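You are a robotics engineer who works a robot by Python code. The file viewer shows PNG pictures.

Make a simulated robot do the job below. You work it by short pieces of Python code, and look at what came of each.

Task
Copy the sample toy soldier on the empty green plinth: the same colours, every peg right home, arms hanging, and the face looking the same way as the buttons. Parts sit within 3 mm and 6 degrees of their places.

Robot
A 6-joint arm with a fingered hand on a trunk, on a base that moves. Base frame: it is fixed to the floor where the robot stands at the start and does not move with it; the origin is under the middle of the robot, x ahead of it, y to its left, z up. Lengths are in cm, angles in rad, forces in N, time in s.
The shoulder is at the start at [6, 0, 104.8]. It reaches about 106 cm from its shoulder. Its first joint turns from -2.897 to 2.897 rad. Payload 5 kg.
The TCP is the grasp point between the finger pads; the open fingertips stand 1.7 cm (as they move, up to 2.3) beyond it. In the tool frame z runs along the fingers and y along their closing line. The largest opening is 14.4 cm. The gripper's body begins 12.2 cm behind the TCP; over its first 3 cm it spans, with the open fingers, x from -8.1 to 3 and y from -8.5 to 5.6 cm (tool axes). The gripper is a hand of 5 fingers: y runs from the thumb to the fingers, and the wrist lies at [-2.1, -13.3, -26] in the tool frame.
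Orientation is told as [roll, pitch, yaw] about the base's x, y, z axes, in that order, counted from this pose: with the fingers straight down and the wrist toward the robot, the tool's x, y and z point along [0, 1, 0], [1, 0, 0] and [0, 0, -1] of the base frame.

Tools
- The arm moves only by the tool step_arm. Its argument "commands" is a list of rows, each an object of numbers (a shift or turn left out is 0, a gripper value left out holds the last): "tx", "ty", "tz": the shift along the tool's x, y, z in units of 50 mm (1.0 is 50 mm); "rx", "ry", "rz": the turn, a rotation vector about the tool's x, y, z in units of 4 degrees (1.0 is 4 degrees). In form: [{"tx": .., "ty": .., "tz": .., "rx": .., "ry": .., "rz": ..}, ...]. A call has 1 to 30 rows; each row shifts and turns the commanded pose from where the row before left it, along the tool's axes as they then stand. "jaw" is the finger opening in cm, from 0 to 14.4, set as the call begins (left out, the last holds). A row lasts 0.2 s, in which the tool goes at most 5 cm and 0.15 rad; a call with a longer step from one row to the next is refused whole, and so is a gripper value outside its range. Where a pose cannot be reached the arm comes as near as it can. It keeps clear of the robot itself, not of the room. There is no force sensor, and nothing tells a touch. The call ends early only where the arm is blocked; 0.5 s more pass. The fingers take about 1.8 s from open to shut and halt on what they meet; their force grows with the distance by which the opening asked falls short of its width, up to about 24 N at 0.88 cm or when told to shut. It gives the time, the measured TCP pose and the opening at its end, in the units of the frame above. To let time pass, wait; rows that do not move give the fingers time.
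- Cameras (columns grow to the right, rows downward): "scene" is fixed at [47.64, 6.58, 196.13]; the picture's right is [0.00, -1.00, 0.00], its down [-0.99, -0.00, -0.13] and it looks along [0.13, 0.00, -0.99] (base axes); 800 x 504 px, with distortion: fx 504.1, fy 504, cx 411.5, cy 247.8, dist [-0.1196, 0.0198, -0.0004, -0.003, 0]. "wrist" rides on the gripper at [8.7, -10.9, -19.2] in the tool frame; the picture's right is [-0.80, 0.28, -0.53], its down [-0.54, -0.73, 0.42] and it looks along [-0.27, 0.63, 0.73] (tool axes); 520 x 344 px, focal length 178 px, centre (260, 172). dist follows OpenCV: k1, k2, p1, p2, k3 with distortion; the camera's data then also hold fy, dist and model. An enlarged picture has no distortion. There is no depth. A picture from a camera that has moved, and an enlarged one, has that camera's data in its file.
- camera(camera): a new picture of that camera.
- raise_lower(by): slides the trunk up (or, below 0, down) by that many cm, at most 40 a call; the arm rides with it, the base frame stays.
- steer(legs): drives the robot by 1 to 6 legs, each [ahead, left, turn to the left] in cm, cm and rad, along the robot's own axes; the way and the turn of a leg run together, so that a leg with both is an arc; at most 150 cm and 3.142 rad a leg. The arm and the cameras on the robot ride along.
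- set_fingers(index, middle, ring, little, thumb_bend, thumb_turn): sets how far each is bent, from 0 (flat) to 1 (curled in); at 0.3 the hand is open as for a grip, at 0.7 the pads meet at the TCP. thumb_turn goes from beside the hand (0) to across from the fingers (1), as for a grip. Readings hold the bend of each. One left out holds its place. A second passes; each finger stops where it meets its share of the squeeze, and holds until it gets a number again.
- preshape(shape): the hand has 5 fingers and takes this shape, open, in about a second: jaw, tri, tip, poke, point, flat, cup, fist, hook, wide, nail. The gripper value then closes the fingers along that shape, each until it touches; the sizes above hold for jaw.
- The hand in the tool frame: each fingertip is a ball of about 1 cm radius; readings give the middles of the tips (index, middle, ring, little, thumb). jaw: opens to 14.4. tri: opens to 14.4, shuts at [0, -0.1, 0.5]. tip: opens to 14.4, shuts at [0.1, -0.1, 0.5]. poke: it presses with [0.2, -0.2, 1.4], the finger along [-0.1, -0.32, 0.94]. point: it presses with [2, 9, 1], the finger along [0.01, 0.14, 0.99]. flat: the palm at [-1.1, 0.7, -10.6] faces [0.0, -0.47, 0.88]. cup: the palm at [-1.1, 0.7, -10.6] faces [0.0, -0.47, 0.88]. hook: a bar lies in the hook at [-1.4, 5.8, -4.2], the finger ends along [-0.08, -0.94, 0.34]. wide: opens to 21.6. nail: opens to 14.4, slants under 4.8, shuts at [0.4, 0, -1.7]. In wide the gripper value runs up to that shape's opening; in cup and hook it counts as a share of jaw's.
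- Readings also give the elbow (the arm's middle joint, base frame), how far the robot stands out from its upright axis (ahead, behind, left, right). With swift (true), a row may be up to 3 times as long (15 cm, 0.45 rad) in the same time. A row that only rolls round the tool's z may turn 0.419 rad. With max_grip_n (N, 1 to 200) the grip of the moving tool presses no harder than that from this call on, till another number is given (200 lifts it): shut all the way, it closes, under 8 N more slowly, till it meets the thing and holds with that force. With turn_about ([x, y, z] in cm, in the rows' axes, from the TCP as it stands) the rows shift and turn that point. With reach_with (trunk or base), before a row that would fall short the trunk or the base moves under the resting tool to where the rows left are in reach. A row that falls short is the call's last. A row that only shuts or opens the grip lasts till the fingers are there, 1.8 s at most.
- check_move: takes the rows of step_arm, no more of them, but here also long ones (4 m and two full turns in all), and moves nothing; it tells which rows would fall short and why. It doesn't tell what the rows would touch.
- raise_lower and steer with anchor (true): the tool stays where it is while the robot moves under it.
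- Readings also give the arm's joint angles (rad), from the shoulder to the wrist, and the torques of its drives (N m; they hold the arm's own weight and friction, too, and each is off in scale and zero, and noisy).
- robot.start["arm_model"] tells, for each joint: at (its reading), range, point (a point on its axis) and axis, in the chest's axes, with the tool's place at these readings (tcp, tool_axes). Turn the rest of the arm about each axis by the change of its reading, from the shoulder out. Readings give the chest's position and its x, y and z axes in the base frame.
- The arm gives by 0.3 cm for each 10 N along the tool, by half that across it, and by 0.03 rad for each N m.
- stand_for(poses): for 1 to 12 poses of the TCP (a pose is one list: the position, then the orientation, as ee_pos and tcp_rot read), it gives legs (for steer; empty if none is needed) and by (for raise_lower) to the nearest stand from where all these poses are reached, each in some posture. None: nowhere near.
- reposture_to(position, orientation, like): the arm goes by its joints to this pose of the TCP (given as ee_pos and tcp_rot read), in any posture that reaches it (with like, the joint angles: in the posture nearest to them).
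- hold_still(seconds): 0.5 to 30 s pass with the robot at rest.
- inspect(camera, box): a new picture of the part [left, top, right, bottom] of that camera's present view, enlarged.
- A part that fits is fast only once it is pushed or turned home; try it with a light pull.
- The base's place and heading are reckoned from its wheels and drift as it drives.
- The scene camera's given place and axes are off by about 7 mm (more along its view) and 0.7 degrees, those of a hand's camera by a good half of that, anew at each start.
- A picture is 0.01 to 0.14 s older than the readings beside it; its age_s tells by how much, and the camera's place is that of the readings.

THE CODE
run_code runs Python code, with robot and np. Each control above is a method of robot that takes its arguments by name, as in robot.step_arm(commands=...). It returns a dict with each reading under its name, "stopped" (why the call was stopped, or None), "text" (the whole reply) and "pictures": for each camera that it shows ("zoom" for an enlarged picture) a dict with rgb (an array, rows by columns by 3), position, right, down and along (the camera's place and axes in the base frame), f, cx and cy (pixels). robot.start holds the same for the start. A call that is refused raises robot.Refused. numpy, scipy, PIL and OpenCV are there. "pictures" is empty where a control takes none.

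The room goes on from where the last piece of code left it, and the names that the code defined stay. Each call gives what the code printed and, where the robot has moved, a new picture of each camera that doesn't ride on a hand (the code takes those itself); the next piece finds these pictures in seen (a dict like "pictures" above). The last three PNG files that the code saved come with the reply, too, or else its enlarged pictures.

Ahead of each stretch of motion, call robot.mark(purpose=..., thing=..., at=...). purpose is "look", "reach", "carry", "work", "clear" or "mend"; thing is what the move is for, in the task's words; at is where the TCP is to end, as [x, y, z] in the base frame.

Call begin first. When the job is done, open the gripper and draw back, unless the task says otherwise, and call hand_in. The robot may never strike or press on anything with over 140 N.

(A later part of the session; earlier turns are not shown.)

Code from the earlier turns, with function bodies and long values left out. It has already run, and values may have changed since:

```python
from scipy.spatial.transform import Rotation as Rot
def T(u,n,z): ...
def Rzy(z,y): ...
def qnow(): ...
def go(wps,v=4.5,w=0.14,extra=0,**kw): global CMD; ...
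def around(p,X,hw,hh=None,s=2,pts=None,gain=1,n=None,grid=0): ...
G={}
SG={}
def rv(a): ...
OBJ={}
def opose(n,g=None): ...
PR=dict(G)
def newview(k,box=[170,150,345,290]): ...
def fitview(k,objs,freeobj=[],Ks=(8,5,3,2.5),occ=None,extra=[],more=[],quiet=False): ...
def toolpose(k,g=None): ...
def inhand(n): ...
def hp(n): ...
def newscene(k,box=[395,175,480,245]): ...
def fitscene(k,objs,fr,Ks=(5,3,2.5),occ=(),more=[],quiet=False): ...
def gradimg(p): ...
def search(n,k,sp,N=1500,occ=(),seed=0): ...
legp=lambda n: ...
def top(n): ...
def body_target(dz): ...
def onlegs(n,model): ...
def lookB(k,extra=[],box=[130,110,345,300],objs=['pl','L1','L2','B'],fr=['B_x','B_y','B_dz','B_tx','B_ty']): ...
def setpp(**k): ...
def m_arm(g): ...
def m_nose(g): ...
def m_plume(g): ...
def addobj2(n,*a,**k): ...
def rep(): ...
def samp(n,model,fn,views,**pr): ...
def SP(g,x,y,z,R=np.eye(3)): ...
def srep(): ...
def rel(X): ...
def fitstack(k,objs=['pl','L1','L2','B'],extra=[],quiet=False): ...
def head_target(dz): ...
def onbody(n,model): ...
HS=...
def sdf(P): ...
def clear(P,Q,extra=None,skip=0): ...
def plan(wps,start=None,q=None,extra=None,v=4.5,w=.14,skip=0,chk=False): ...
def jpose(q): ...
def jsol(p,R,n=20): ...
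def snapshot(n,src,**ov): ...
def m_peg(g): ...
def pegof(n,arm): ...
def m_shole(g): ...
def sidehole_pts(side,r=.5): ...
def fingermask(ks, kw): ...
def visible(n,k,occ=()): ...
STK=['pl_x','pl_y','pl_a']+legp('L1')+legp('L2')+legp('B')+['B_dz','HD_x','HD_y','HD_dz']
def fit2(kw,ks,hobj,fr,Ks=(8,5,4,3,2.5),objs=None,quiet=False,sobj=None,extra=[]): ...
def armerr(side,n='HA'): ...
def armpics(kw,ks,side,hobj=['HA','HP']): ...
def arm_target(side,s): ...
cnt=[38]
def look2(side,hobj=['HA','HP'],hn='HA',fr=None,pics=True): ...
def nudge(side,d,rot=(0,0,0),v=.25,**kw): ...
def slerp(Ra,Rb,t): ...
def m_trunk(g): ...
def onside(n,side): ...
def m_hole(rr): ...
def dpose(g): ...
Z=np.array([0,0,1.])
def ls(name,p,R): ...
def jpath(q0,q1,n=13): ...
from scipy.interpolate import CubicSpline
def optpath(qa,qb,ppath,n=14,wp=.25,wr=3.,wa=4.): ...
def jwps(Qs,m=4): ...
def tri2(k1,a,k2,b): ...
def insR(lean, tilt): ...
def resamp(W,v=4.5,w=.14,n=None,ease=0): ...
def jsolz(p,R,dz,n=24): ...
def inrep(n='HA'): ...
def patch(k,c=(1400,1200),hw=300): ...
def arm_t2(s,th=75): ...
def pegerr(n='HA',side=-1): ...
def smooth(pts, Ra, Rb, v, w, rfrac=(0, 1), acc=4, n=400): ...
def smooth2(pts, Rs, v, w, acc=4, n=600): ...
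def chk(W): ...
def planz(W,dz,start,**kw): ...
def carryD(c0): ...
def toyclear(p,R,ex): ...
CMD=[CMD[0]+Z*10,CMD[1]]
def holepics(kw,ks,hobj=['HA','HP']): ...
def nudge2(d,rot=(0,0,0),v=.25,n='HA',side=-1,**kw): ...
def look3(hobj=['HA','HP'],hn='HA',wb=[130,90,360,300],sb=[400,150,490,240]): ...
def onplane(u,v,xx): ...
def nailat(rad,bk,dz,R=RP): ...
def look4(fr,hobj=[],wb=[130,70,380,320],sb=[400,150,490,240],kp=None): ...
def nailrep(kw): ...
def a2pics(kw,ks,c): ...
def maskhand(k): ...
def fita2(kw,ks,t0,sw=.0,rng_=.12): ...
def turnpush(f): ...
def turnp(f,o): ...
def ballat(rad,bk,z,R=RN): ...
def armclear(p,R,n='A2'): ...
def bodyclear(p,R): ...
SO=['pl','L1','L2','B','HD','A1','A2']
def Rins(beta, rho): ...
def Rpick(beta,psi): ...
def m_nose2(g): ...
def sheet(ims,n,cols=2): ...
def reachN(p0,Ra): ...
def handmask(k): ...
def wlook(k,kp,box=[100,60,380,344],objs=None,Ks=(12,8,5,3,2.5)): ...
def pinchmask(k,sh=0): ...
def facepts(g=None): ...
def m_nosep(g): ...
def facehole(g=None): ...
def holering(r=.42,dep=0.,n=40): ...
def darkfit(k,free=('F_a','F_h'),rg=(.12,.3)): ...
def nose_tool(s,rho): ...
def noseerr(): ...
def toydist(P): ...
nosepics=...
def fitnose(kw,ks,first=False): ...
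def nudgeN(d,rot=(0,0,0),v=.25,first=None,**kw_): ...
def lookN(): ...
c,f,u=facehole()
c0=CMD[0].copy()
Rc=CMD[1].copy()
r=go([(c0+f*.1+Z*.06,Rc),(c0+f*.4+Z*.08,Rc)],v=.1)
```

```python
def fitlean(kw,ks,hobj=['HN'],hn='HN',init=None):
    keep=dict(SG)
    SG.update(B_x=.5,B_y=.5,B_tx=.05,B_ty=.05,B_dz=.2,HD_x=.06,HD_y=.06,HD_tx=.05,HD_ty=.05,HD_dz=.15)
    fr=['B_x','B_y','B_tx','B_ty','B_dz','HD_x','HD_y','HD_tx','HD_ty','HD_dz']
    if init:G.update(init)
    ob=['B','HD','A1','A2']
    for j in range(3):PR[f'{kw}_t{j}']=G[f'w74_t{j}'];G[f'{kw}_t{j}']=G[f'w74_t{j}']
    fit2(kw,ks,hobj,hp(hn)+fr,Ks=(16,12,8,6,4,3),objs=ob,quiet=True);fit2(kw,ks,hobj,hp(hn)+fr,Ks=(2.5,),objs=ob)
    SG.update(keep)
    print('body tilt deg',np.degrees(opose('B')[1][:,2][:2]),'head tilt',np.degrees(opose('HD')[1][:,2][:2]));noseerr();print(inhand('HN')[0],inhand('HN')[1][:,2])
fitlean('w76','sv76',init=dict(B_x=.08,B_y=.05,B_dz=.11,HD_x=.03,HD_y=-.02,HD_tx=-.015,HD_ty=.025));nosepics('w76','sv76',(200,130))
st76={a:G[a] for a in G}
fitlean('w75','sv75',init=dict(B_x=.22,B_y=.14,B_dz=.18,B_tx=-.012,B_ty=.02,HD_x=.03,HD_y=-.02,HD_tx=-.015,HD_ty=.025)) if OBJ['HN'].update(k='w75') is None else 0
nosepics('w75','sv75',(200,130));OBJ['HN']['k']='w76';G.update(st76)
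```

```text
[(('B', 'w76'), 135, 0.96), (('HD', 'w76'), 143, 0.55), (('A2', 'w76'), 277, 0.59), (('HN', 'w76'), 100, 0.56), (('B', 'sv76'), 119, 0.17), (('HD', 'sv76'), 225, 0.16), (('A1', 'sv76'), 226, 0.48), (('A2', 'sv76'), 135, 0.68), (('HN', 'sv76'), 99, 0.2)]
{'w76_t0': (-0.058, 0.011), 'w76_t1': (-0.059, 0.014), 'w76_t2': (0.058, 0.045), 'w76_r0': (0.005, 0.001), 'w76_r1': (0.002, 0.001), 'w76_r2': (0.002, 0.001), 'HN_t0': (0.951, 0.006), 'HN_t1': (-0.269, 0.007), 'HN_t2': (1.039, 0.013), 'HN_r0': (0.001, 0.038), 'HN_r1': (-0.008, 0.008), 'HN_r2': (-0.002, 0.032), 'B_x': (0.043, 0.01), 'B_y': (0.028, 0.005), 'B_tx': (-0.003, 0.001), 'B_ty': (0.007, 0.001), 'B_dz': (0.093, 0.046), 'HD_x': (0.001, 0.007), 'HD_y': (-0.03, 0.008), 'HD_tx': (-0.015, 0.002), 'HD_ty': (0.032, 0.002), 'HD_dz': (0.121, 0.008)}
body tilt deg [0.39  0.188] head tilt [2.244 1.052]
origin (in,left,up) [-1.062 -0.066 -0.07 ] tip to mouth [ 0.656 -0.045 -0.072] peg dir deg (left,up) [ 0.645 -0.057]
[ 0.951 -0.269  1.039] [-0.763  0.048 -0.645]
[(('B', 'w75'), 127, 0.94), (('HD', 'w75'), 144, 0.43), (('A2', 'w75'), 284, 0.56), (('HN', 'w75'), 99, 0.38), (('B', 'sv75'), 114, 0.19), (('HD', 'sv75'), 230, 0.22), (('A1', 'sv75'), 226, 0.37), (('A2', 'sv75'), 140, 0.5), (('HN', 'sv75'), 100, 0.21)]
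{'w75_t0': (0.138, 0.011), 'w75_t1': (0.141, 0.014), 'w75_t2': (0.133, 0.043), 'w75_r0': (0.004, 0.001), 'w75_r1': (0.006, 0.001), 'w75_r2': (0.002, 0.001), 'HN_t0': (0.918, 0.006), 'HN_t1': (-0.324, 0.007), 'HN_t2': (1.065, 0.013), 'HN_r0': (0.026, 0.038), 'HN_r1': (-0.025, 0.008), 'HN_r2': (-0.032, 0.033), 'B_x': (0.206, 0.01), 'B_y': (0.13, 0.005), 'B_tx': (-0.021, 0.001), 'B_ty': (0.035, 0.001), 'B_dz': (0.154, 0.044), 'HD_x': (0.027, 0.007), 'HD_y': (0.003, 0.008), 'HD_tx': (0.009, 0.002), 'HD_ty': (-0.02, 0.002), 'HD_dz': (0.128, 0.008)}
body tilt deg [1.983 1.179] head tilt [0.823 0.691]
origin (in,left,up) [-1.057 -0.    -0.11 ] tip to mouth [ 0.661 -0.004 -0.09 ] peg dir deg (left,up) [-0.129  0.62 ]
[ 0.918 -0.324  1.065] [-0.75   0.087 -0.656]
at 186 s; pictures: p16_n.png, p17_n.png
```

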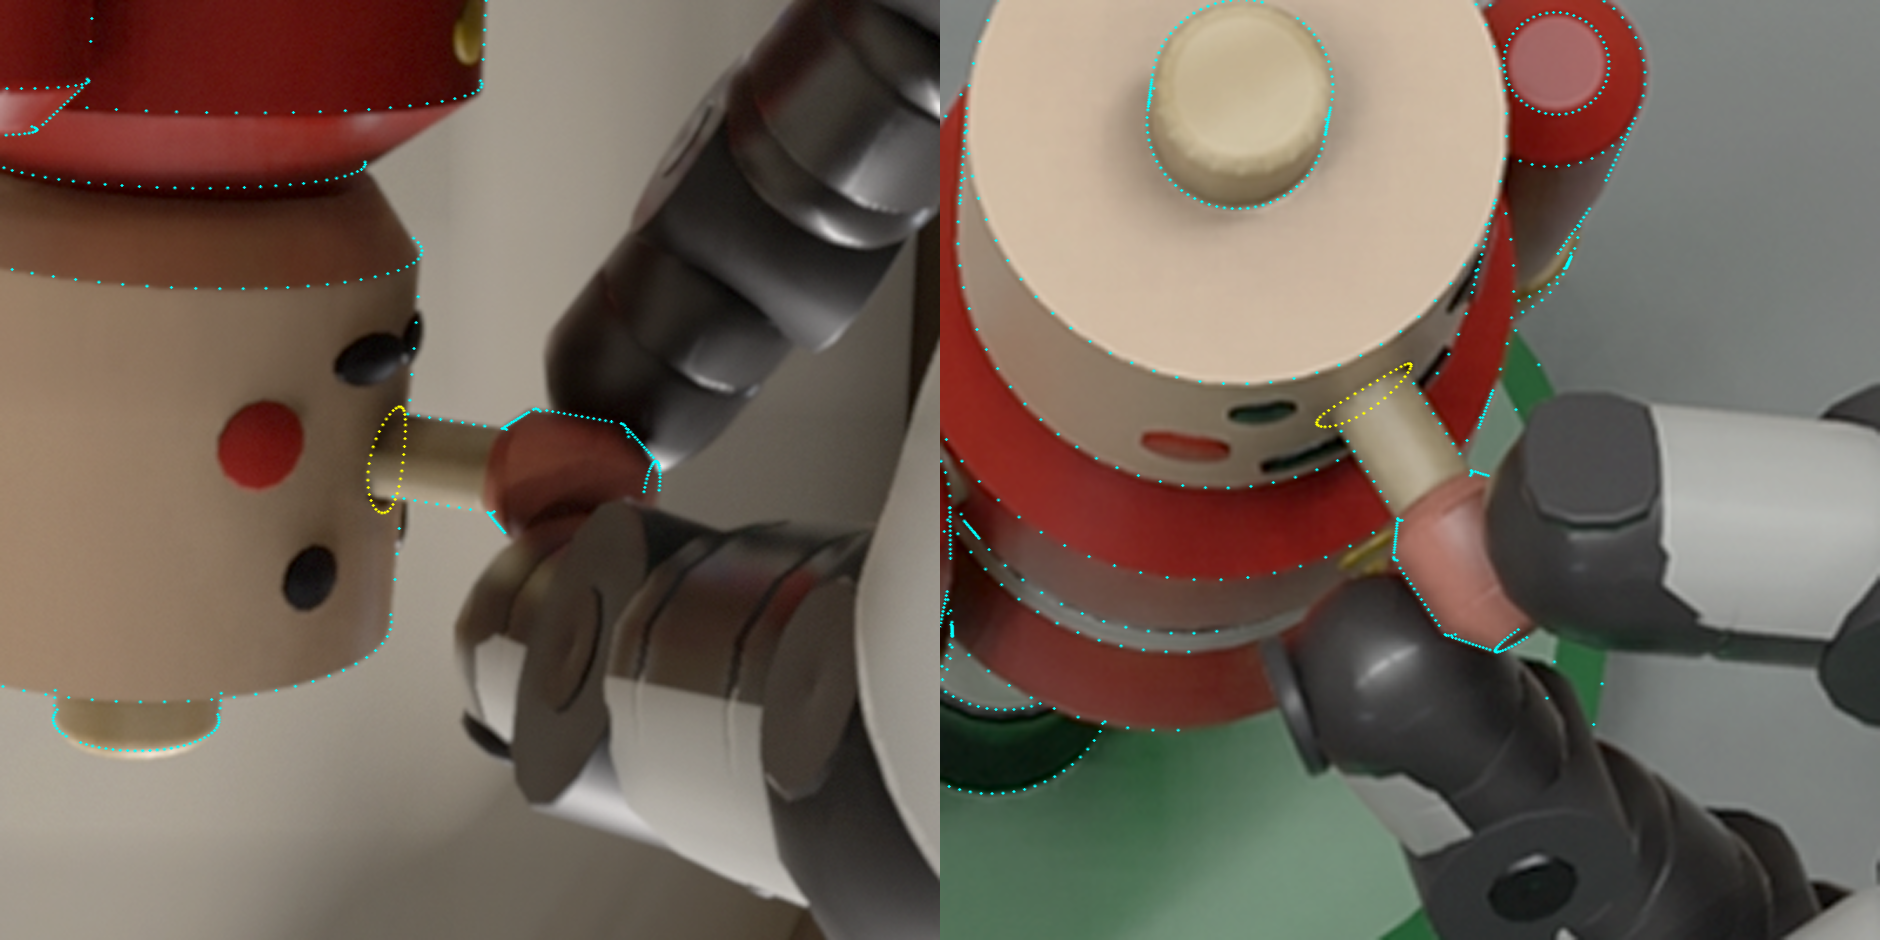

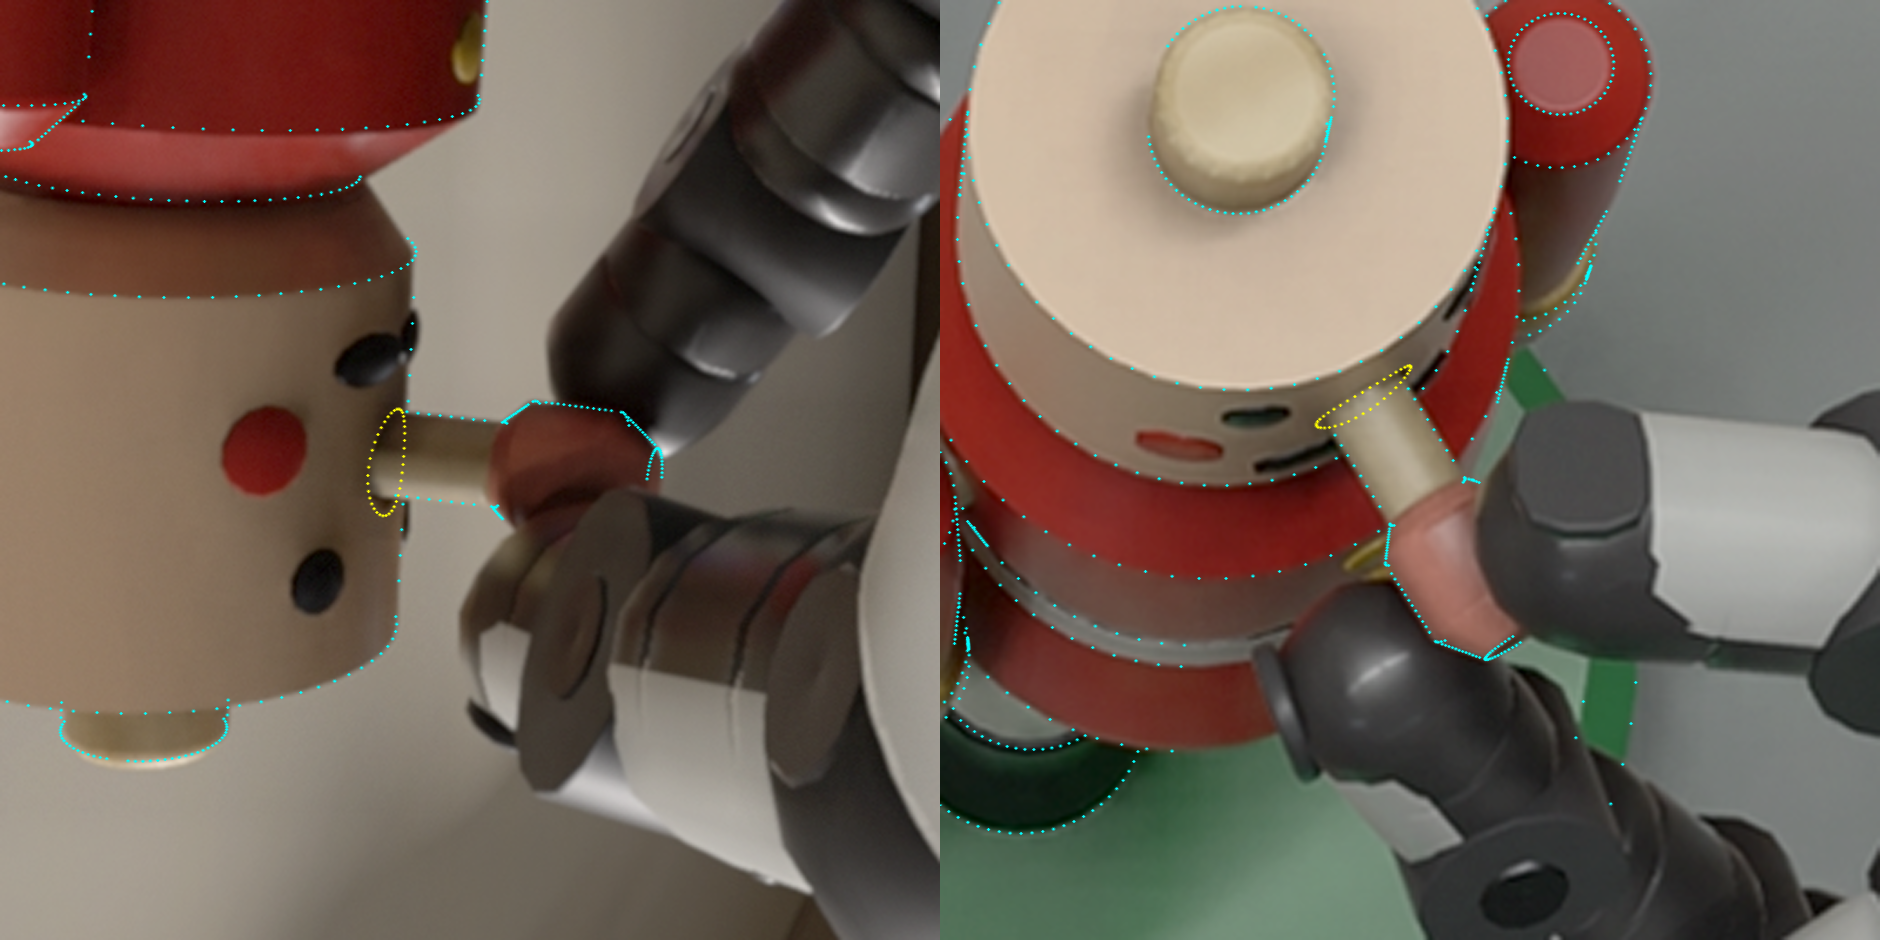

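```python
REL=dict(pl_x=69.516,pl_y=.303,pl_a=-1.047,B_x=-.006,B_y=.005,B_tx=0.,B_ty=-.001,B_dz=.053,HD_x=.027,HD_y=-.025,HD_dz=.074,HD_tx=0.,HD_ty=0.)
G.update(REL);noseerr()
c,f,u=facehole();lf=np.cross(u,-f);c0=CMD[0].copy();Rc=CMD[1].copy()
r=go([(c0+f*.15,Rc),(c0+f*.3-Z*.07,Rc)],v=.1);print(r['fingertips'])
def lookN2(hw=(200,130)):
    i=cnt[0];cnt[0]+=1;kw,ks=f'w{i}',f'sv{i}';kp=OBJ['HN']['k']
    newview(kw,[110,60,330,290]);OBJ['HN']['k']=kw;newscene(ks,[400,160,490,245]);pinchmask(kw)
    for a in hp('HN'):PR[a]=G[a]
    keep=dict(SG);SG.update(B_x=.5,B_y=.5,B_tx=.05,B_ty=.05,B_dz=.03,HD_x=.06,HD_y=.06,HD_tx=.05,HD_ty=.05,HD_dz=.15);G.update(REL);PR['B_dz']=.06
    fr=['B_x','B_y','B_tx','B_ty','B_dz','HD_x','HD_y','HD_tx','HD_ty','HD_dz'];ob=['B','HD','A1','A2']
    fitscene(ks,ob,fr[:4]+fr[5:7],Ks=(18,12,8,5,3),occ=ob+['HN'],quiet=True)
    fitview(kw,ob,Ks=(16,12,8,5),occ=ob+['HN'],quiet=True)
    fit2(kw,ks,['HN'],hp('HN')+fr,Ks=(12,8,6,4,3,2.5),objs=ob,quiet=True);SG.update(keep)
    print('tool',toolpose(kw)[0],'body shift',G['B_x'].round(3),G['B_y'].round(3),'tilt deg',np.degrees(opose('B')[1][:,2][:2]),'head tilt',np.degrees(opose('HD')[1][:,2][:2]),'HD_dz',round(float(G['HD_dz']),3));noseerr();print('inhand',inhand('HN')[0],inhand('HN')[1][:,2])
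    nosepics(kw,ks,hw);return kw,ks
kw,ks=lookN2((110,90))
```

```text
origin (in,left,up) [-0.852 -0.095  0.171] tip to mouth [ 0.863 -0.069  0.088] peg dir deg (left,up) [ 0.8   -2.568]
stopped None
time 187.2
ee_pos [65.43, -2.61, 99.6]
tcp_rot [-2.328, 0.779, 2.234]
opening 0.39
joint angles [0.377, 0.841, 0.0, 1.986, -1.297, -2.049, -1.625]
joint torques [-0.1, -26.06, 1.39, -5.58, 0.9, -1.83, 0.04]
cmd [65.372 -2.476 99.556] meas-cmd [ 0.058 -0.134  0.044] [ 0.002 -0.002 -0.002] chest z 114.45
[[0.06, 1.3, 0.71], [-1.3, -0.49, -7.67], [-3.48, -0.73, -8.72], [-5.05, -0.97, -9.44], [-0.1, -1.66, 0.35]]
tool [65.282 -2.385 99.588] body shift 0.023 0.05 tilt deg [-0.046 -0.301] head tilt [0.156 0.127] HD_dz 0.047
origin (in,left,up) [-1.074 -0.072 -0.03 ] tip to mouth [ 0.643 -0.059 -0.078] peg dir deg (left,up) [ 0.409 -1.49 ]
inhand [ 0.938 -0.27   1.078] [-0.76   0.063 -0.647]
at 187 s; pictures: scene, p18_n.png
```

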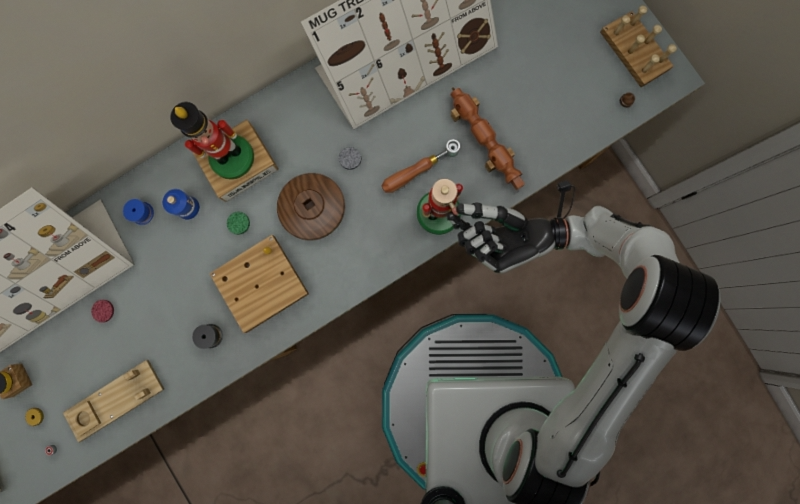

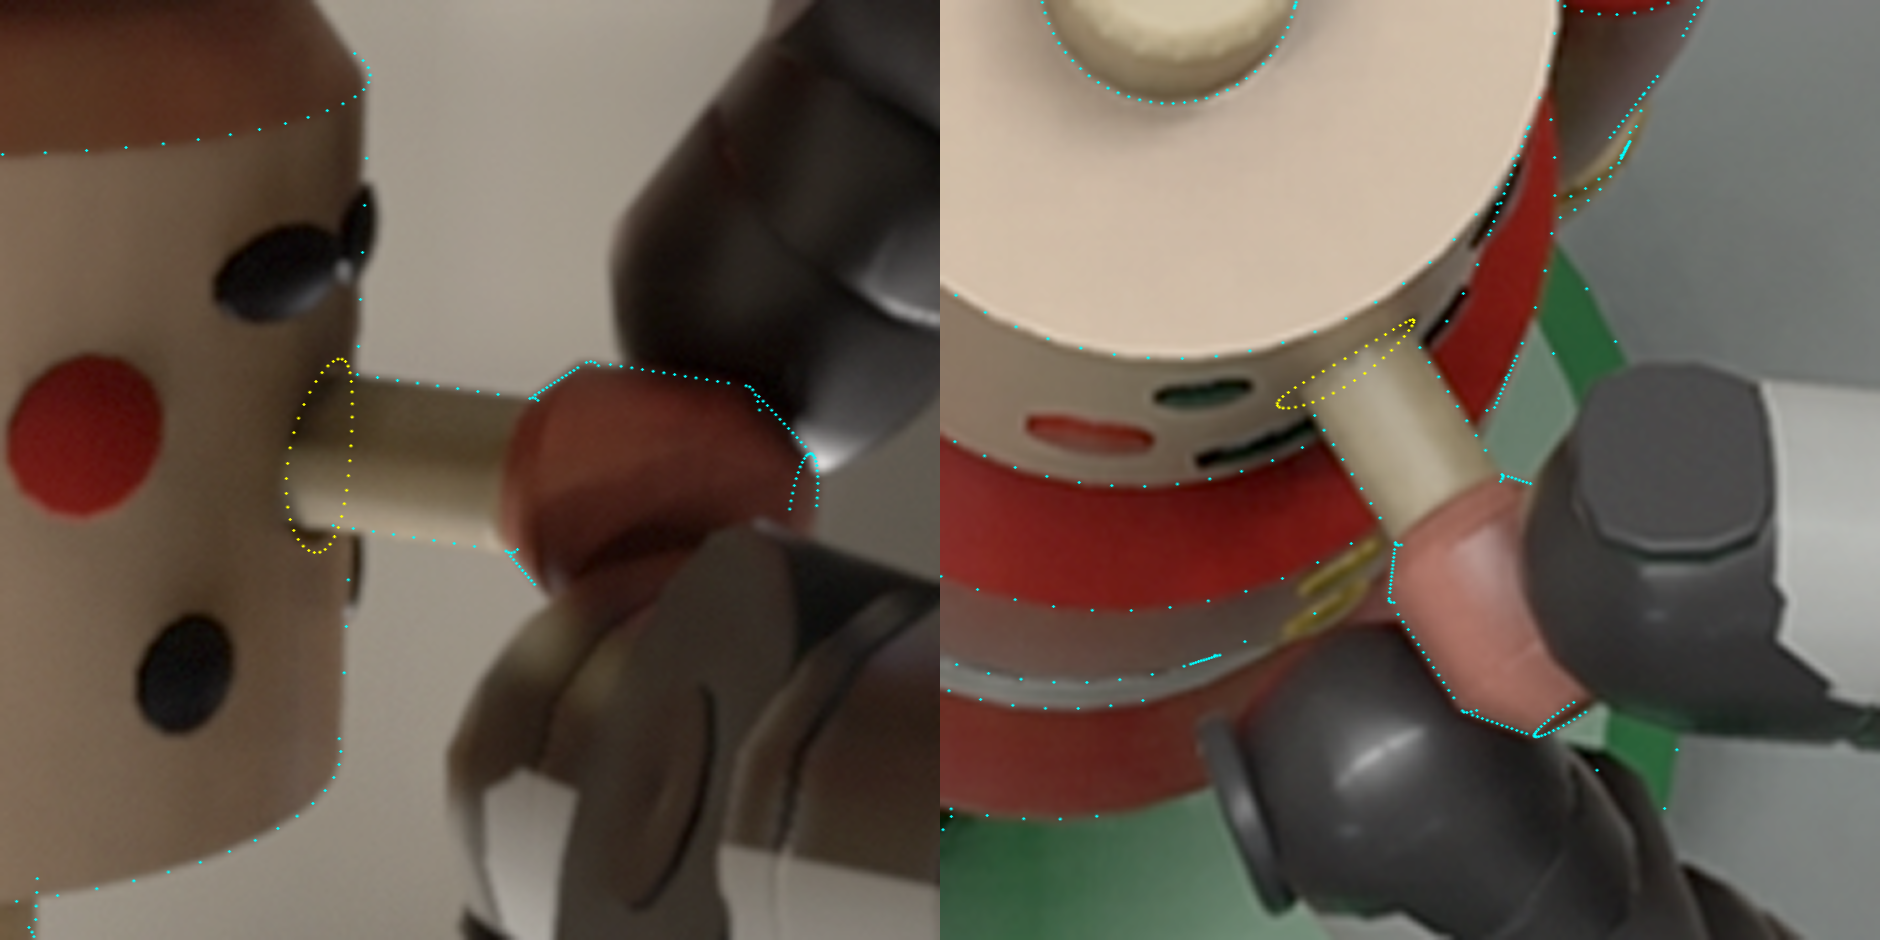

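```python
G['F_h']=PR['F_h']=2.49
c0=CMD[0].copy();Rc=CMD[1].copy()
r=go([(c0+Z*.08-f*.05,Rc),(c0+Z*.09-f*.5,Rc)],v=.12);print(r['fingertips'])
kw,ks=lookN2((110,90))
```

```text
stopped None
time 188.6
ee_pos [65.68, -2.2, 99.72]
tcp_rot [-2.328, 0.779, 2.235]
opening 0.39
joint angles [0.367, 0.84, 0.0, 1.984, -1.29, -2.047, -1.621]
joint torques [-0.37, -26.82, 1.08, -5.2, 1.02, -1.63, -0.05]
cmd [65.802 -2.22  99.647] meas-cmd [-0.122  0.02   0.073] [ 0.002 -0.002 -0.001] chest z 114.45
[[0.06, 1.3, 0.71], [-1.3, -0.49, -7.67], [-3.48, -0.73, -8.72], [-5.05, -0.97, -9.44], [-0.1, -1.66, 0.35]]
tool [65.52  -2.019 99.74 ] body shift 0.11 0.089 tilt deg [0.819 0.48 ] head tilt [1.62  1.507] HD_dz 0.088
origin (in,left,up) [-1.056 -0.006 -0.075] tip to mouth [ 0.662 -0.024 -0.081] peg dir deg (left,up) [-0.567 -0.177]
inhand [ 0.959 -0.293  1.022] [-0.773  0.068 -0.63 ]
at 189 s; pictures: scene, p19_n.png
```

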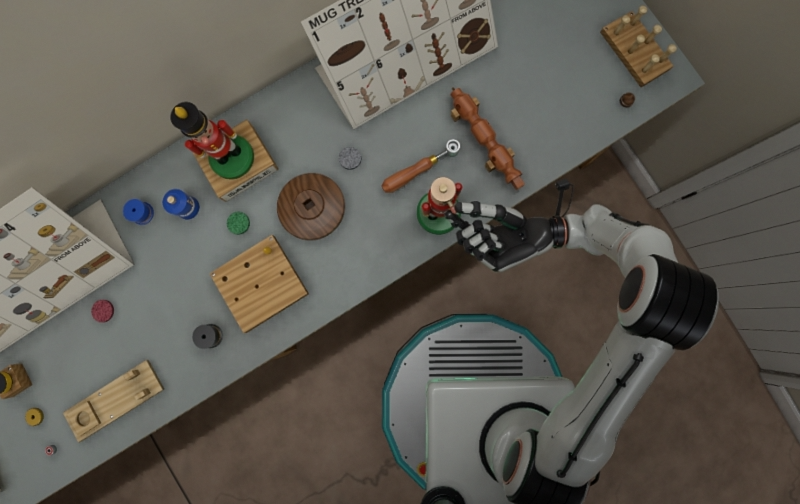

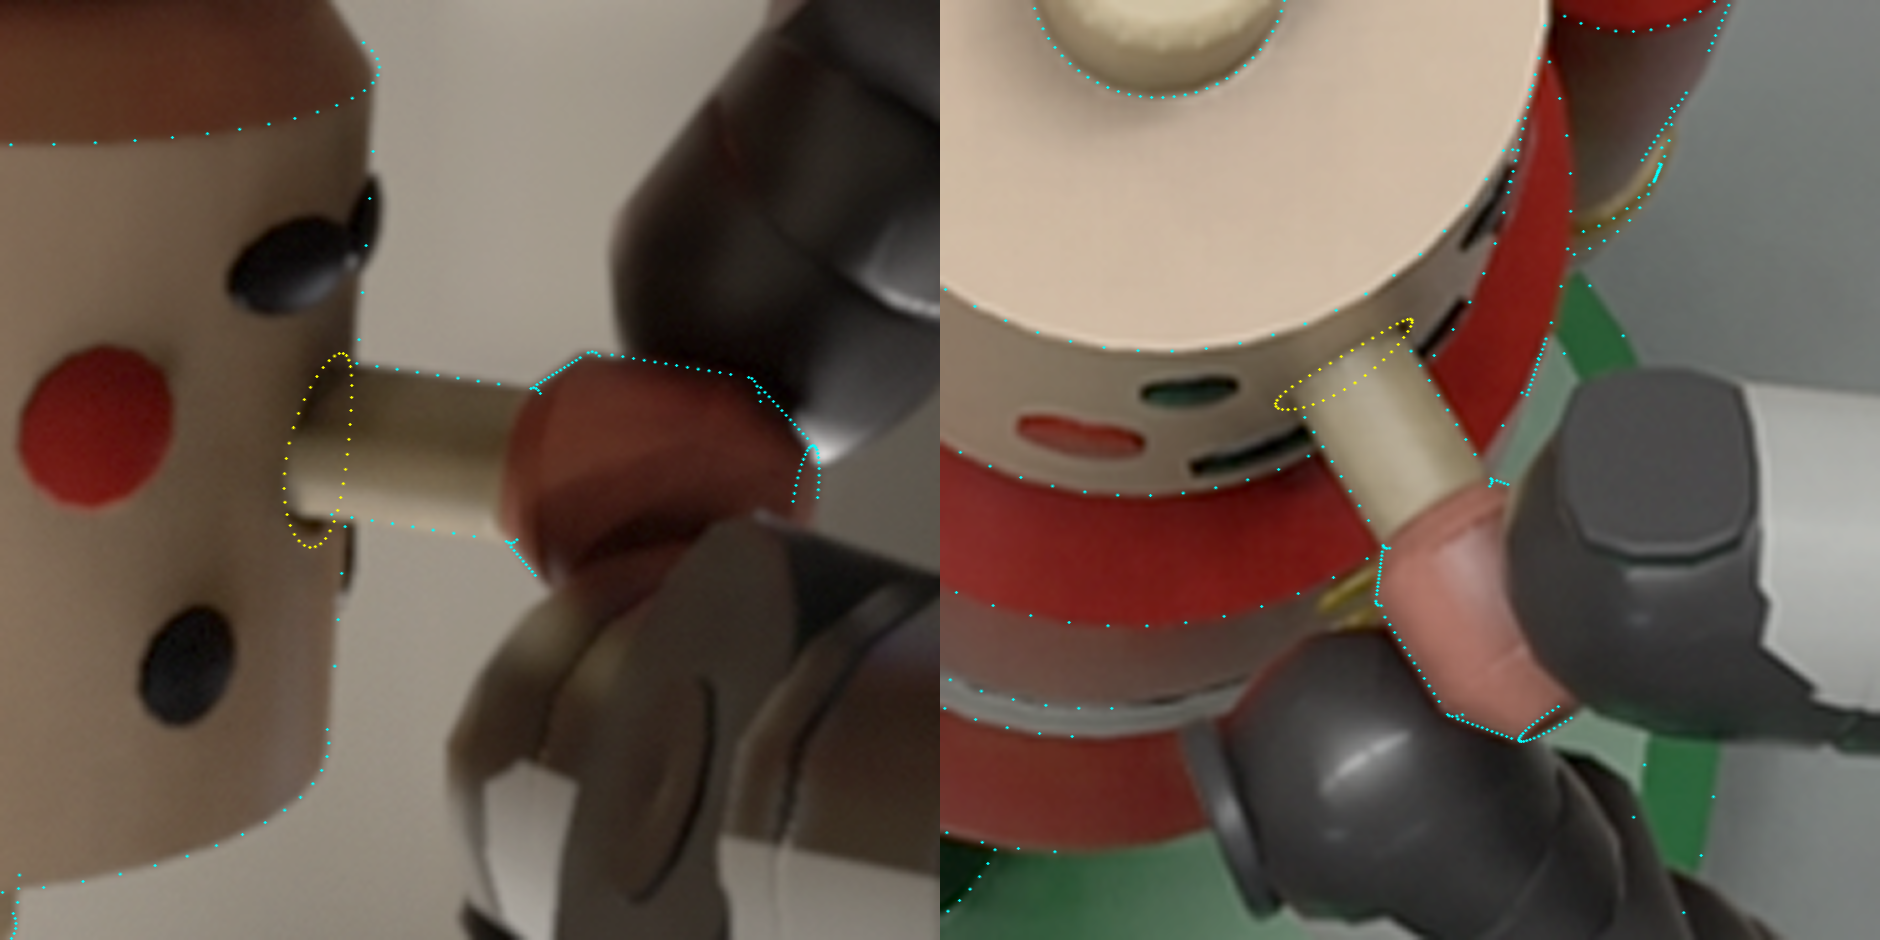

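```python
st78={a:G[a] for a in G};G.update(REL);F=noseerr()
c,f,u=facehole();o,R=opose('HN');e=F.T@(o-R[:,2]*G['q_l']-c-f*2.4)
c0=CMD[0].copy();Rc=CMD[1].copy()
piv=o-R[:,2]*G['q_l'];x=toolpose(kw)[0];dd=F.T@-R[:,2]
D=F@rv([0,dd[2]*.8,-dd[1]*.8])@F.T;print(np.degrees(Rot.from_matrix(F.T@D@F).as_rotvec()))
def at_(depth,fr=1):
    Df=slerp(np.eye(3),D,fr);return (c0+(Df@(x-piv)-(x-piv))+F@np.array([depth-e[0],-e[1]*fr,(-e[2]+.0)*fr]),Df@Rc)
r=go([at_(.6,.3),at_(.15),at_(.45)],v=.15,w=.02);print(r['fingertips'])
kw,ks=lookN2((110,90))
```

```text
origin (in,left,up) [-0.685  0.051  0.106] tip to mouth [1.032 0.032 0.029] peg dir deg (left,up) [-0.58  -2.384]
[ 0.    -1.907  0.464]
stopped None
time 190.7
ee_pos [65.16, -2.5, 99.48]
tcp_rot [-2.366, 0.78, 2.217]
opening 0.39
joint angles [0.375, 0.855, 0.0, 1.977, -1.286, -2.07, -1.641]
joint torques [-0.11, -25.99, 1.79, -5.52, 0.95, -1.79, 0.05]
cmd [65.338 -2.565 99.509] meas-cmd [-0.178  0.065 -0.029] [ 0.     0.005 -0.001] chest z 114.45
[[0.06, 1.3, 0.71], [-1.3, -0.49, -7.67], [-3.48, -0.73, -8.72], [-5.05, -0.97, -9.44], [-0.1, -1.66, 0.35]]
tool [65.095 -2.352 99.632] body shift 0.025 0.048 tilt deg [ 0.005 -0.184] head tilt [1.223 0.8  ] HD_dz 0.093
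origin (in,left,up) [-1.282 -0.022 -0.08 ] tip to mouth [ 0.436 -0.005 -0.044] peg dir deg (left,up) [0.509 1.119]
inhand [ 0.955 -0.285  1.043] [-0.765  0.064 -0.641]
at 191 s; pictures: scene, p20_n.png
```

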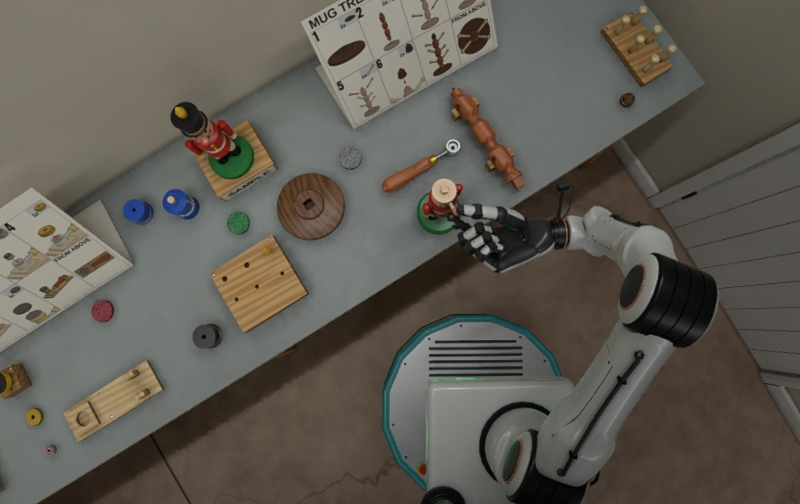

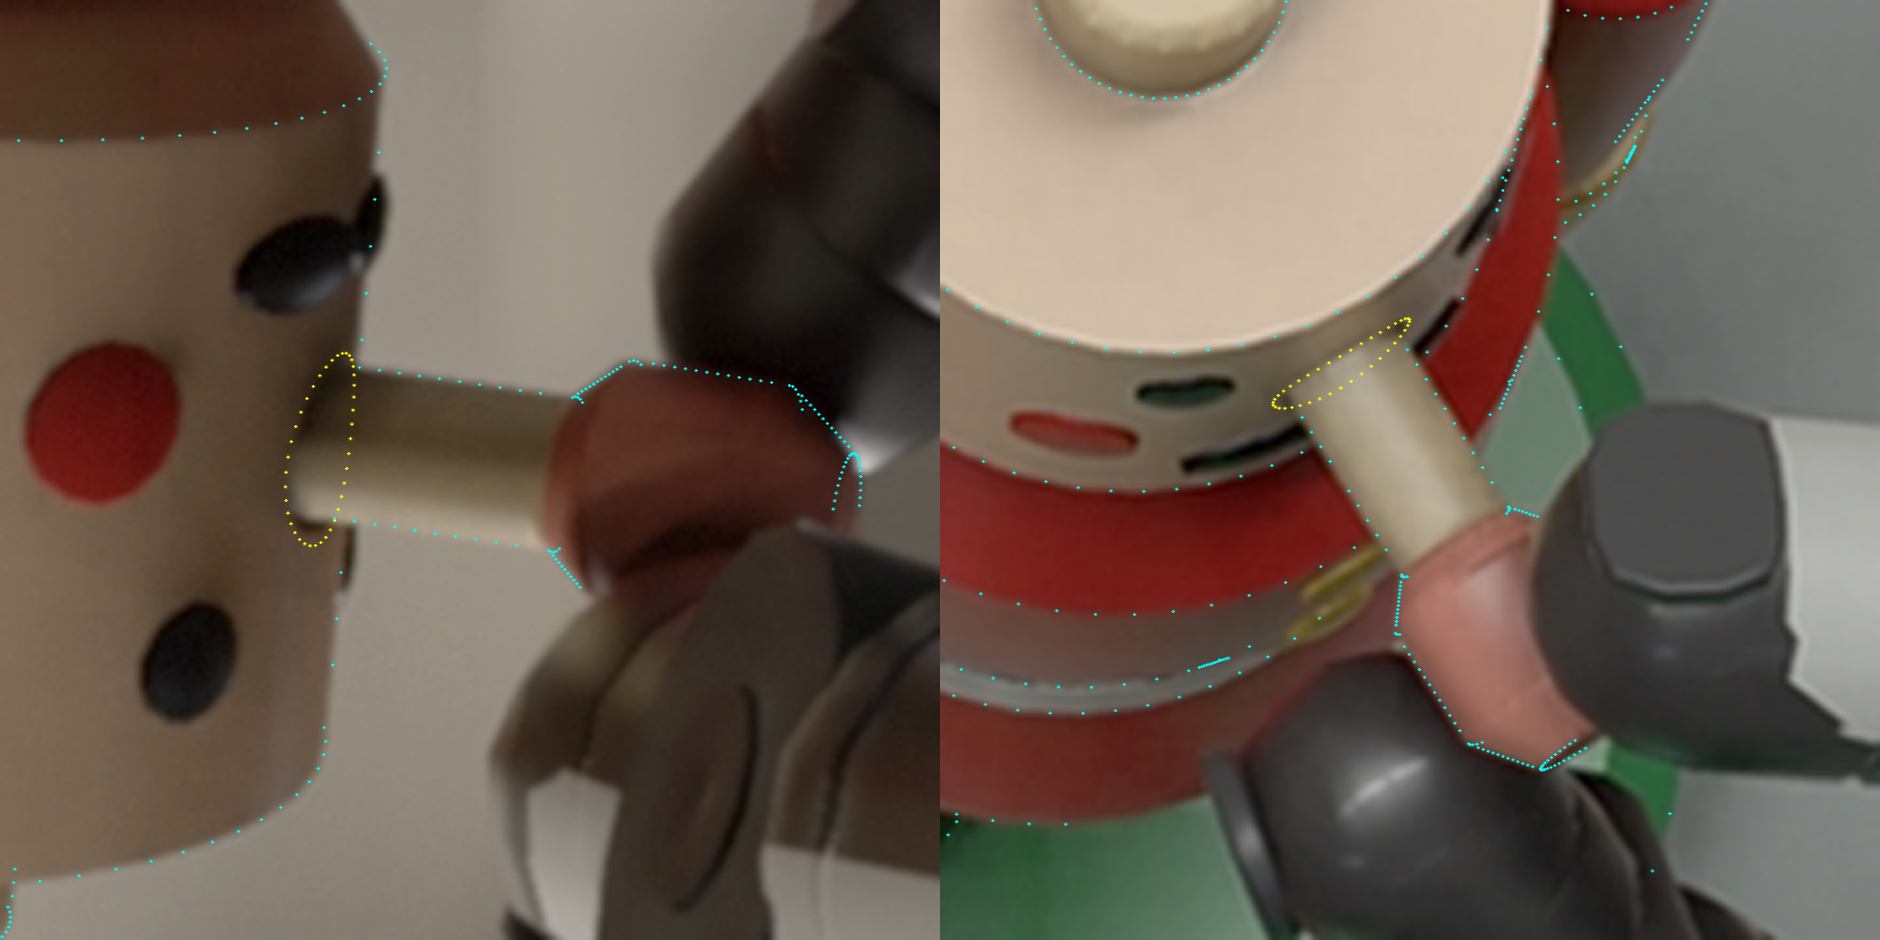

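```python
G.update(REL);G['F_h']=PR['F_h']=2.42;F=noseerr();c,f,u=facehole();lf=np.cross(u,-f)
np.set_printoptions(precision=2)
def Rsq(phi):
    z=lf*np.cos(np.radians(phi))-Z*np.sin(np.radians(phi));return Rzy(z,-f)
for phi in(0,20,45,70,90,110,135,160,180):
    R=Rsq(phi);print(phi,round(np.degrees(np.linalg.norm(Rot.from_matrix(R@CMD[1].T).as_rotvec()))),[np.round(q,2).tolist() for q in jsol(c+f*.8-R[:,2]*.5,R,30)])
print(qnow())
```

```text
origin (in,left,up) [-1.217  0.01   0.116] tip to mouth [0.501 0.026 0.103] peg dir deg (left,up) [ 0.508 -0.391]
0 120 [[0.28, 0.94, 1.73, 0.74, 2.03, -1.78], [0.28, 0.94, 1.73, -1.05, -2.03, 2.72]]
20 131 [[0.27, 0.72, 1.83, 0.79, 1.7, -1.71], [0.27, 0.72, 1.83, -1.32, -1.7, 2.47]]
45 147 [[0.19, 0.43, 1.98, 0.84, 1.28, -1.62], [0.19, 0.43, 1.98, -1.59, -1.28, 2.24]]
70 163 [[0.04, 0.18, 2.13, 0.84, 0.81, -1.46], [0.04, 0.18, 2.13, -1.88, -0.81, 2.1]]
90 176 [[-0.16, 0.03, 2.24, 0.63, 0.4, -1.11], [-0.16, 0.03, 2.24, -2.31, -0.4, 2.23]]
110 170 [[-0.39, -0.01, 2.32, -1.0, 0.26, 0.53], [-0.39, -0.01, 2.32, 2.27, -0.26, -2.48]]
135 153 [[-0.67, 0.1, 2.35, -1.85, 0.81, 1.03], [-0.67, 0.1, 2.35, 1.71, -0.81, -1.69]]
160 137 [[-0.86, 0.37, 2.31, -2.17, 1.38, 0.93], [-0.86, 0.37, 2.31, 1.76, -1.38, -1.43]]
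180 125 [[-0.91, 0.64, 2.24, -2.4, 1.81, 0.75], [-0.91, 0.64, 2.23, 1.87, -1.81, -1.26]]
[ 0.38  0.85  1.98 -1.29 -2.07 -1.64]
at 191 s; pictures: none, as the robot has not moved
```

```python
np.set_printoptions(precision=3)
c0=CMD[0].copy();Rc=CMD[1].copy()
r=go([(c0-f*.08-Z*.08,Rc),(c0-f*.2-Z*.1,Rc)],v=.15)
robot.mark(purpose='clear',thing='the nose',at=[float(v) for v in c0+f*4.5+Z*1])
c0=CMD[0].copy()
r=go([(c0,Rc),(c0,Rc),(c0+f*.8,Rc),(c0+f*2.4+Z*.3,Rc),(c0+f*4.5+Z*1.2,Rc)],v=2.5,jaw=2.6);print(r['fingertips'])
def onface(n):
    def pose(g):
        c,f,u=facehole(g);F=np.stack([-f,np.cross(u,-f),u],1);Rn=np.stack([F[:,1],-F[:,2],f],1)
        D=F@rv([0,g[n+'_p'],g[n+'_w']])@F.T;m=c+f*2.1
        return m+D@(f*(.42+g[n+'_s']))+F@np.array([0,g[n+'_l'],g[n+'_u']]),D@Rn
    OBJ[n]=dict(m=m_nosep,pose=pose,views=[]);setpp(**{n+'_s':(1.06,.5),n+'_p':(0.,.08),n+'_w':(0.,.05),n+'_l':(0.,.05),n+'_u':(0.,.03)})
onface('NS');print(np.linalg.det(opose('NS')[1]));NP=['NS_s','NS_p','NS_w','NS_l','NS_u']
kw,ks='w80','sv80';cnt[0]=81;newview(kw,[60,60,330,300]);newscene(ks,[400,160,490,245]);pinchmask(kw);G.update(REL);PR['B_dz']=0.
fitstack(ks,SO,['HD_x','HD_y'],quiet=True);fitview(kw,SO,Ks=(16,12,8,5,3),occ=SO+['NS'],quiet=True)
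search('NS',kw,{'NS_s':.25,'NS_p':.15},N=600,occ=SO+['NS'])
fit2(kw,ks,['NS'],NP+STK,Ks=(8,5,4,3,2.5),quiet=True);print({a:round(float(G[a]),3) for a in NP+STK})
def nspics(kw,ks,hw=(150,110),al=None):
    al=al or SO+['NS'];ims=[];c,f,u=facehole()
    for k,h in zip((kw,ks),hw):
        pts=[]
        for n in al:
            p,uv,nr,ok=visible(n,k,al);pts.append((uv[ok],(0,255,255)))
        ims.append(around(p,c+f*3,h,s=470/h,pts=pts,gain=1.4))
    sheet(ims,'n.png',2)
nspics(kw,ks)
```

```text
stopped None
time 191.4
ee_pos [65.49, -2.69, 99.31]
tcp_rot [-2.366, 0.78, 2.217]
opening 0.39
joint angles [0.374, 0.862, 0.0, 1.97, -1.285, -2.072, -1.639]
joint torques [-0.44, -26.36, 1.64, -5.46, 1.05, -1.72, 0.09]
cmd [65.509 -2.462 99.409] meas-cmd [-0.019 -0.228 -0.099] [ 0.     0.005 -0.001] chest z 114.45
stopped None
time 194.0
ee_pos [61.58, -4.72, 100.65]
tcp_rot [-2.364, 0.78, 2.215]
opening 2.55
joint angles [0.454, 0.799, 0.0, 2.068, -1.361, -2.077, -1.677]
joint torques [-0.68, -25.02, 1.67, -4.99, 0.89, -1.81, 0.08]
cmd [ 61.644  -4.766 100.605] meas-cmd [-0.064  0.046  0.045] [-0.001  0.006 -0.004] chest z 114.45
[[-0.1, 2.28, 0.65], [-1.21, -0.58, -6.71], [-3.52, -1.01, -7.96], [-5.14, -1.2, -8.89], [-0.09, -2.47, 0.5]]
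1.0
search 2.7200520889262223 [0.996 0.002]
{'NS_s': 1.09, 'NS_p': -0.03, 'NS_w': 0.044, 'NS_l': -0.075, 'NS_u': 0.006, 'pl_x': 69.522, 'pl_y': 0.303, 'pl_a': -1.052, 'L1_x': -0.009, 'L1_y': -0.01, 'L1_tx': 0.003, 'L1_ty': 0.004, 'L2_x': 0.014, 'L2_y': 0.021, 'L2_tx': 0.002, 'L2_ty': 0.005, 'B_x': 0.02, 'B_y': 0.03, 'B_tx': 0.001, 'B_ty': -0.0, 'B_dz': 0.025, 'HD_x': 0.028, 'HD_y': -0.025, 'HD_dz': 0.051}
at 194 s; pictures: scene, p21_n.png
```

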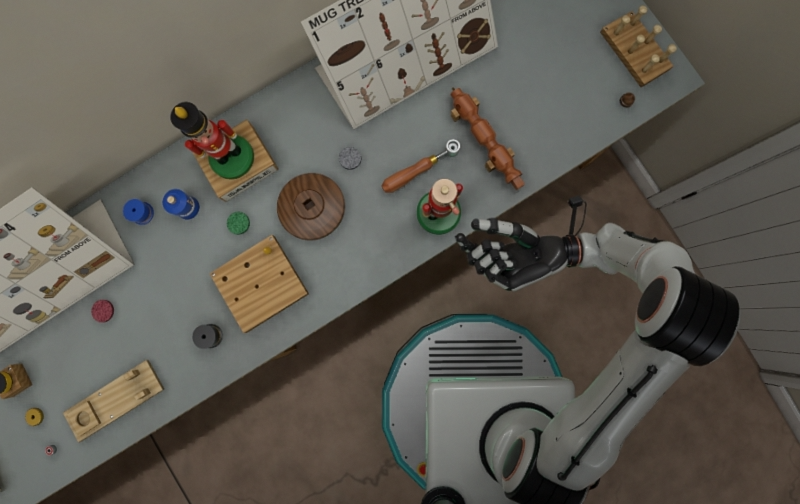

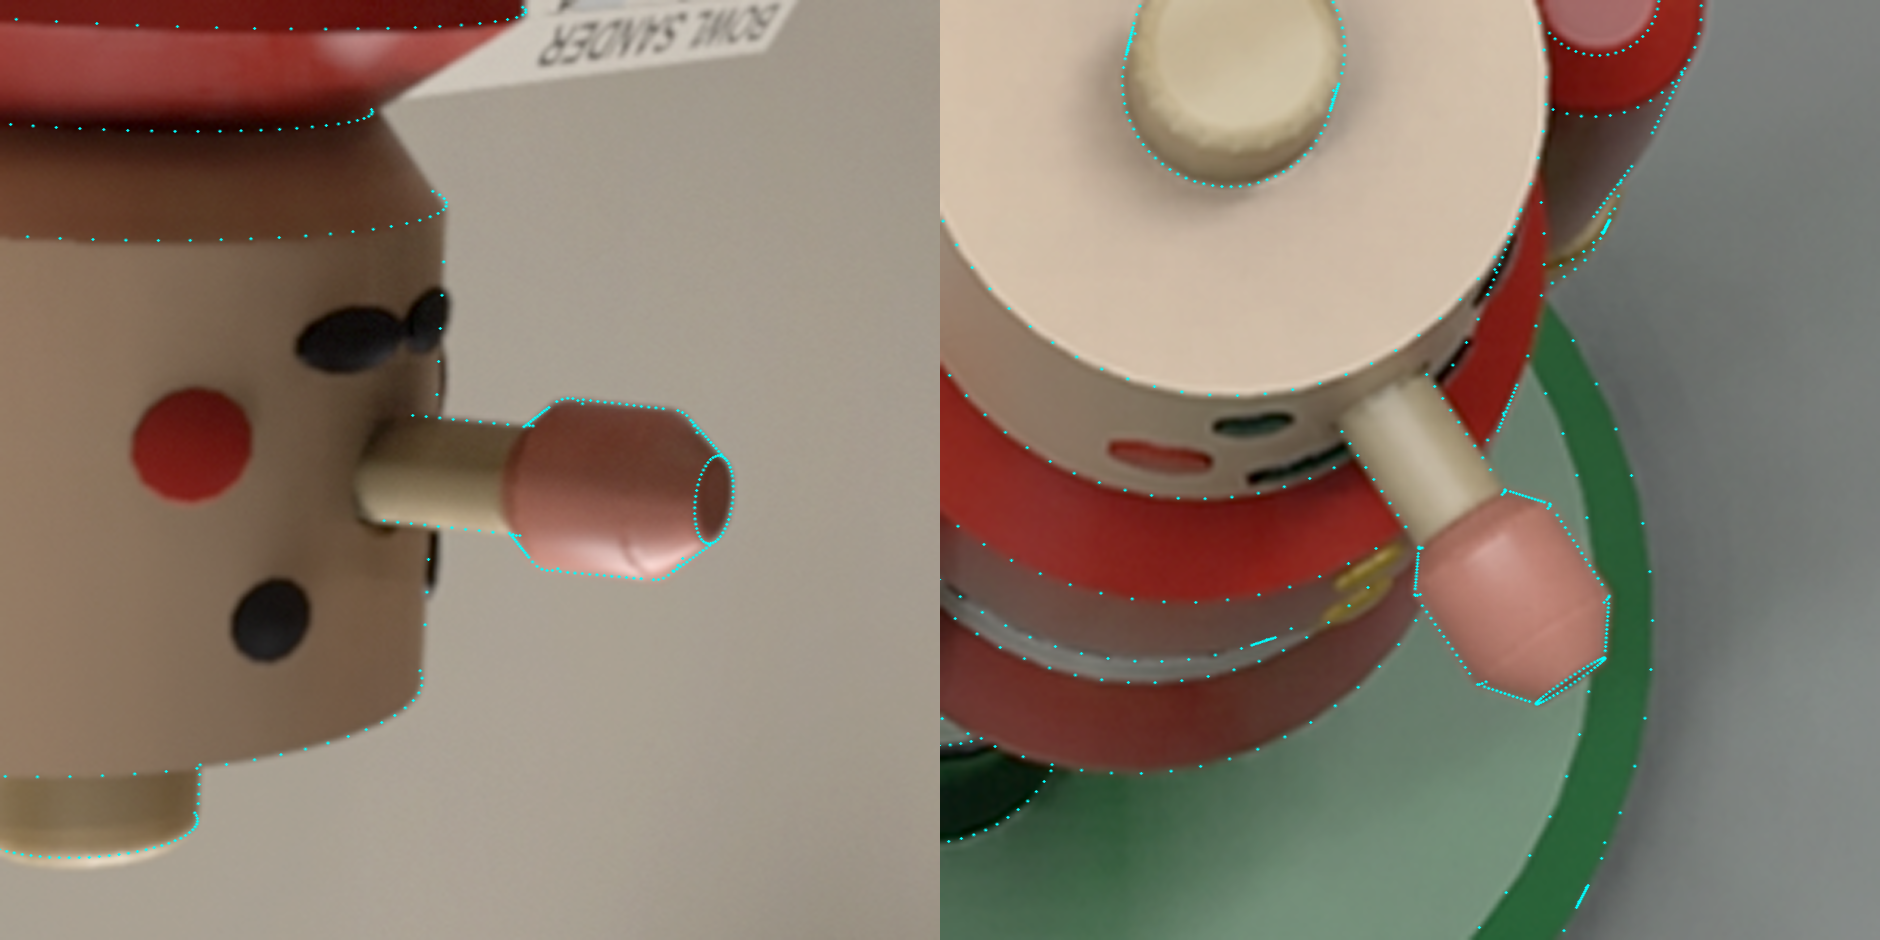

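```python
G['F_a']=PR['F_a']=G['F_a']+.036;G['NS_l']=0.;G['NS_w']=.008
c,f,u=facehole();lf=np.cross(u,-f);print('face az',np.degrees(np.arctan2(f[1],f[0]))%360)
oS,RS=opose('NS');tipN=oS+RS[:,2]*G['n_h'];print(tipN-c,(tipN-c)@f)
RQ=Rsq(62);cQ=np.array([.17,-.16,.48])
def sqpose(s):  # tool for nose standing out by s: midway between the finger balls and the thumb ball
    return c+f*((2.52+s+1.373+1.07)-3.146)/2+Z*(-.03)-RQ@cQ
pQ=sqpose(1.09);hovQ=pQ-RQ[:,2]*5.5
qB=[q for q in jsol(hovQ,RQ,30) if q[4]<0][0];print(qnow(),qB)
cs=CubicSpline([0,.3,.6,.85,1],[jpose(qnow())[0],T(38,46.5,105),T(39.5,50,108.5),T(40.5,55,107.5),hovQ])
Qs=optpath(qnow(),qB,cs,wr=4.)
Wq=resamp(jwps(Qs,8),4.5,.146)+[(hovQ+RQ[:,2]*1.5,RQ),(hovQ+RQ[:,2]*3.0,RQ)]
exO=np.array([[1.4,5,.55,1],[-1.05,5,.55,1],[.15,-5.2,.45,1.2],[1.4,5.6,-1.8,1.4],[-1.05,5.6,-1.8,1.4],[.15,-5.9,-2.6,1.6],[1.6,5.8,-5.4,1.5],[-1,5.8,-5.4,1.5],[-3.5,3.5,-4.4,1.3],[-3.5,0,-5.7,1.3],[-5.5,3,-5.5,1.3],[0,-6,-7.3,1.7]])
def fullclear(p,R,ex):
    P=p+ex[:,:3]@R.T;t=np.clip((P-c)@f,2.4,5.);dn=np.linalg.norm(P-c-t[:,None]*f,axis=1)-.62-ex[:,3]
    return round(float(min(dn.min(),toyclear(p,R,ex).min())),1)
print(len(Wq),[fullclear(*w,np.vstack([exO,HS[HS[:,2]<-8]])) for w in Wq],fullclear(pQ,RQ,exO))
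Q=plan(Wq,v=4.9,w=.149);chk(Wq);print(Q[::4,:6])
```

```text
face az 212.57218496972615
[-4.186 -2.702 -0.086] 4.982223653986102
[ 0.454  0.799  2.068 -1.361 -2.077 -1.677] [ 0.15   0.225  1.983 -1.85  -1.111  2.272]
27 [4.4, 5.1, 5.7, 6.2, 6.7, 7.1, 7.4, 7.7, 7.9, 8.1, 8.2, 8.4, 8.6, 8.7, 8.5, 8.0, 7.5, 6.9, 6.3, 5.8, 5.2, 4.5, 3.8, 3.2, 2.7, 1.6, 0.6] -0.3
rows 27 max err 0.00 max dq 0.18 min|q5| 1.05 end [ 0.127  0.244  2.033 -1.818 -1.048  2.189]
{'toy': (-1.6, 26, 0)}
every row is in reach
fingertips at the last pose, as now bent (base frame): [[71.0, -0.2, 101.7], [71.0, -5.5, 107.6], [72.0, -7.9, 107.6], [72.8, -9.6, 107.6], [67.0, -2.8, 101.8]]
[[ 0.481  0.767  2.116 -1.354 -2.082 -1.554]
 [ 0.573  0.563  2.327 -1.303 -2.064 -1.017]
 [ 0.584  0.291  2.453 -1.23  -1.98  -0.373]
 [ 0.503  0.062  2.46  -1.223 -1.761  0.283]
 [ 0.373 -0.013  2.352 -1.348 -1.455  0.907]
 [ 0.247  0.067  2.17  -1.581 -1.211  1.563]
 [ 0.15   0.225  1.983 -1.85  -1.111  2.272]]
at 194 s; pictures: scene
```

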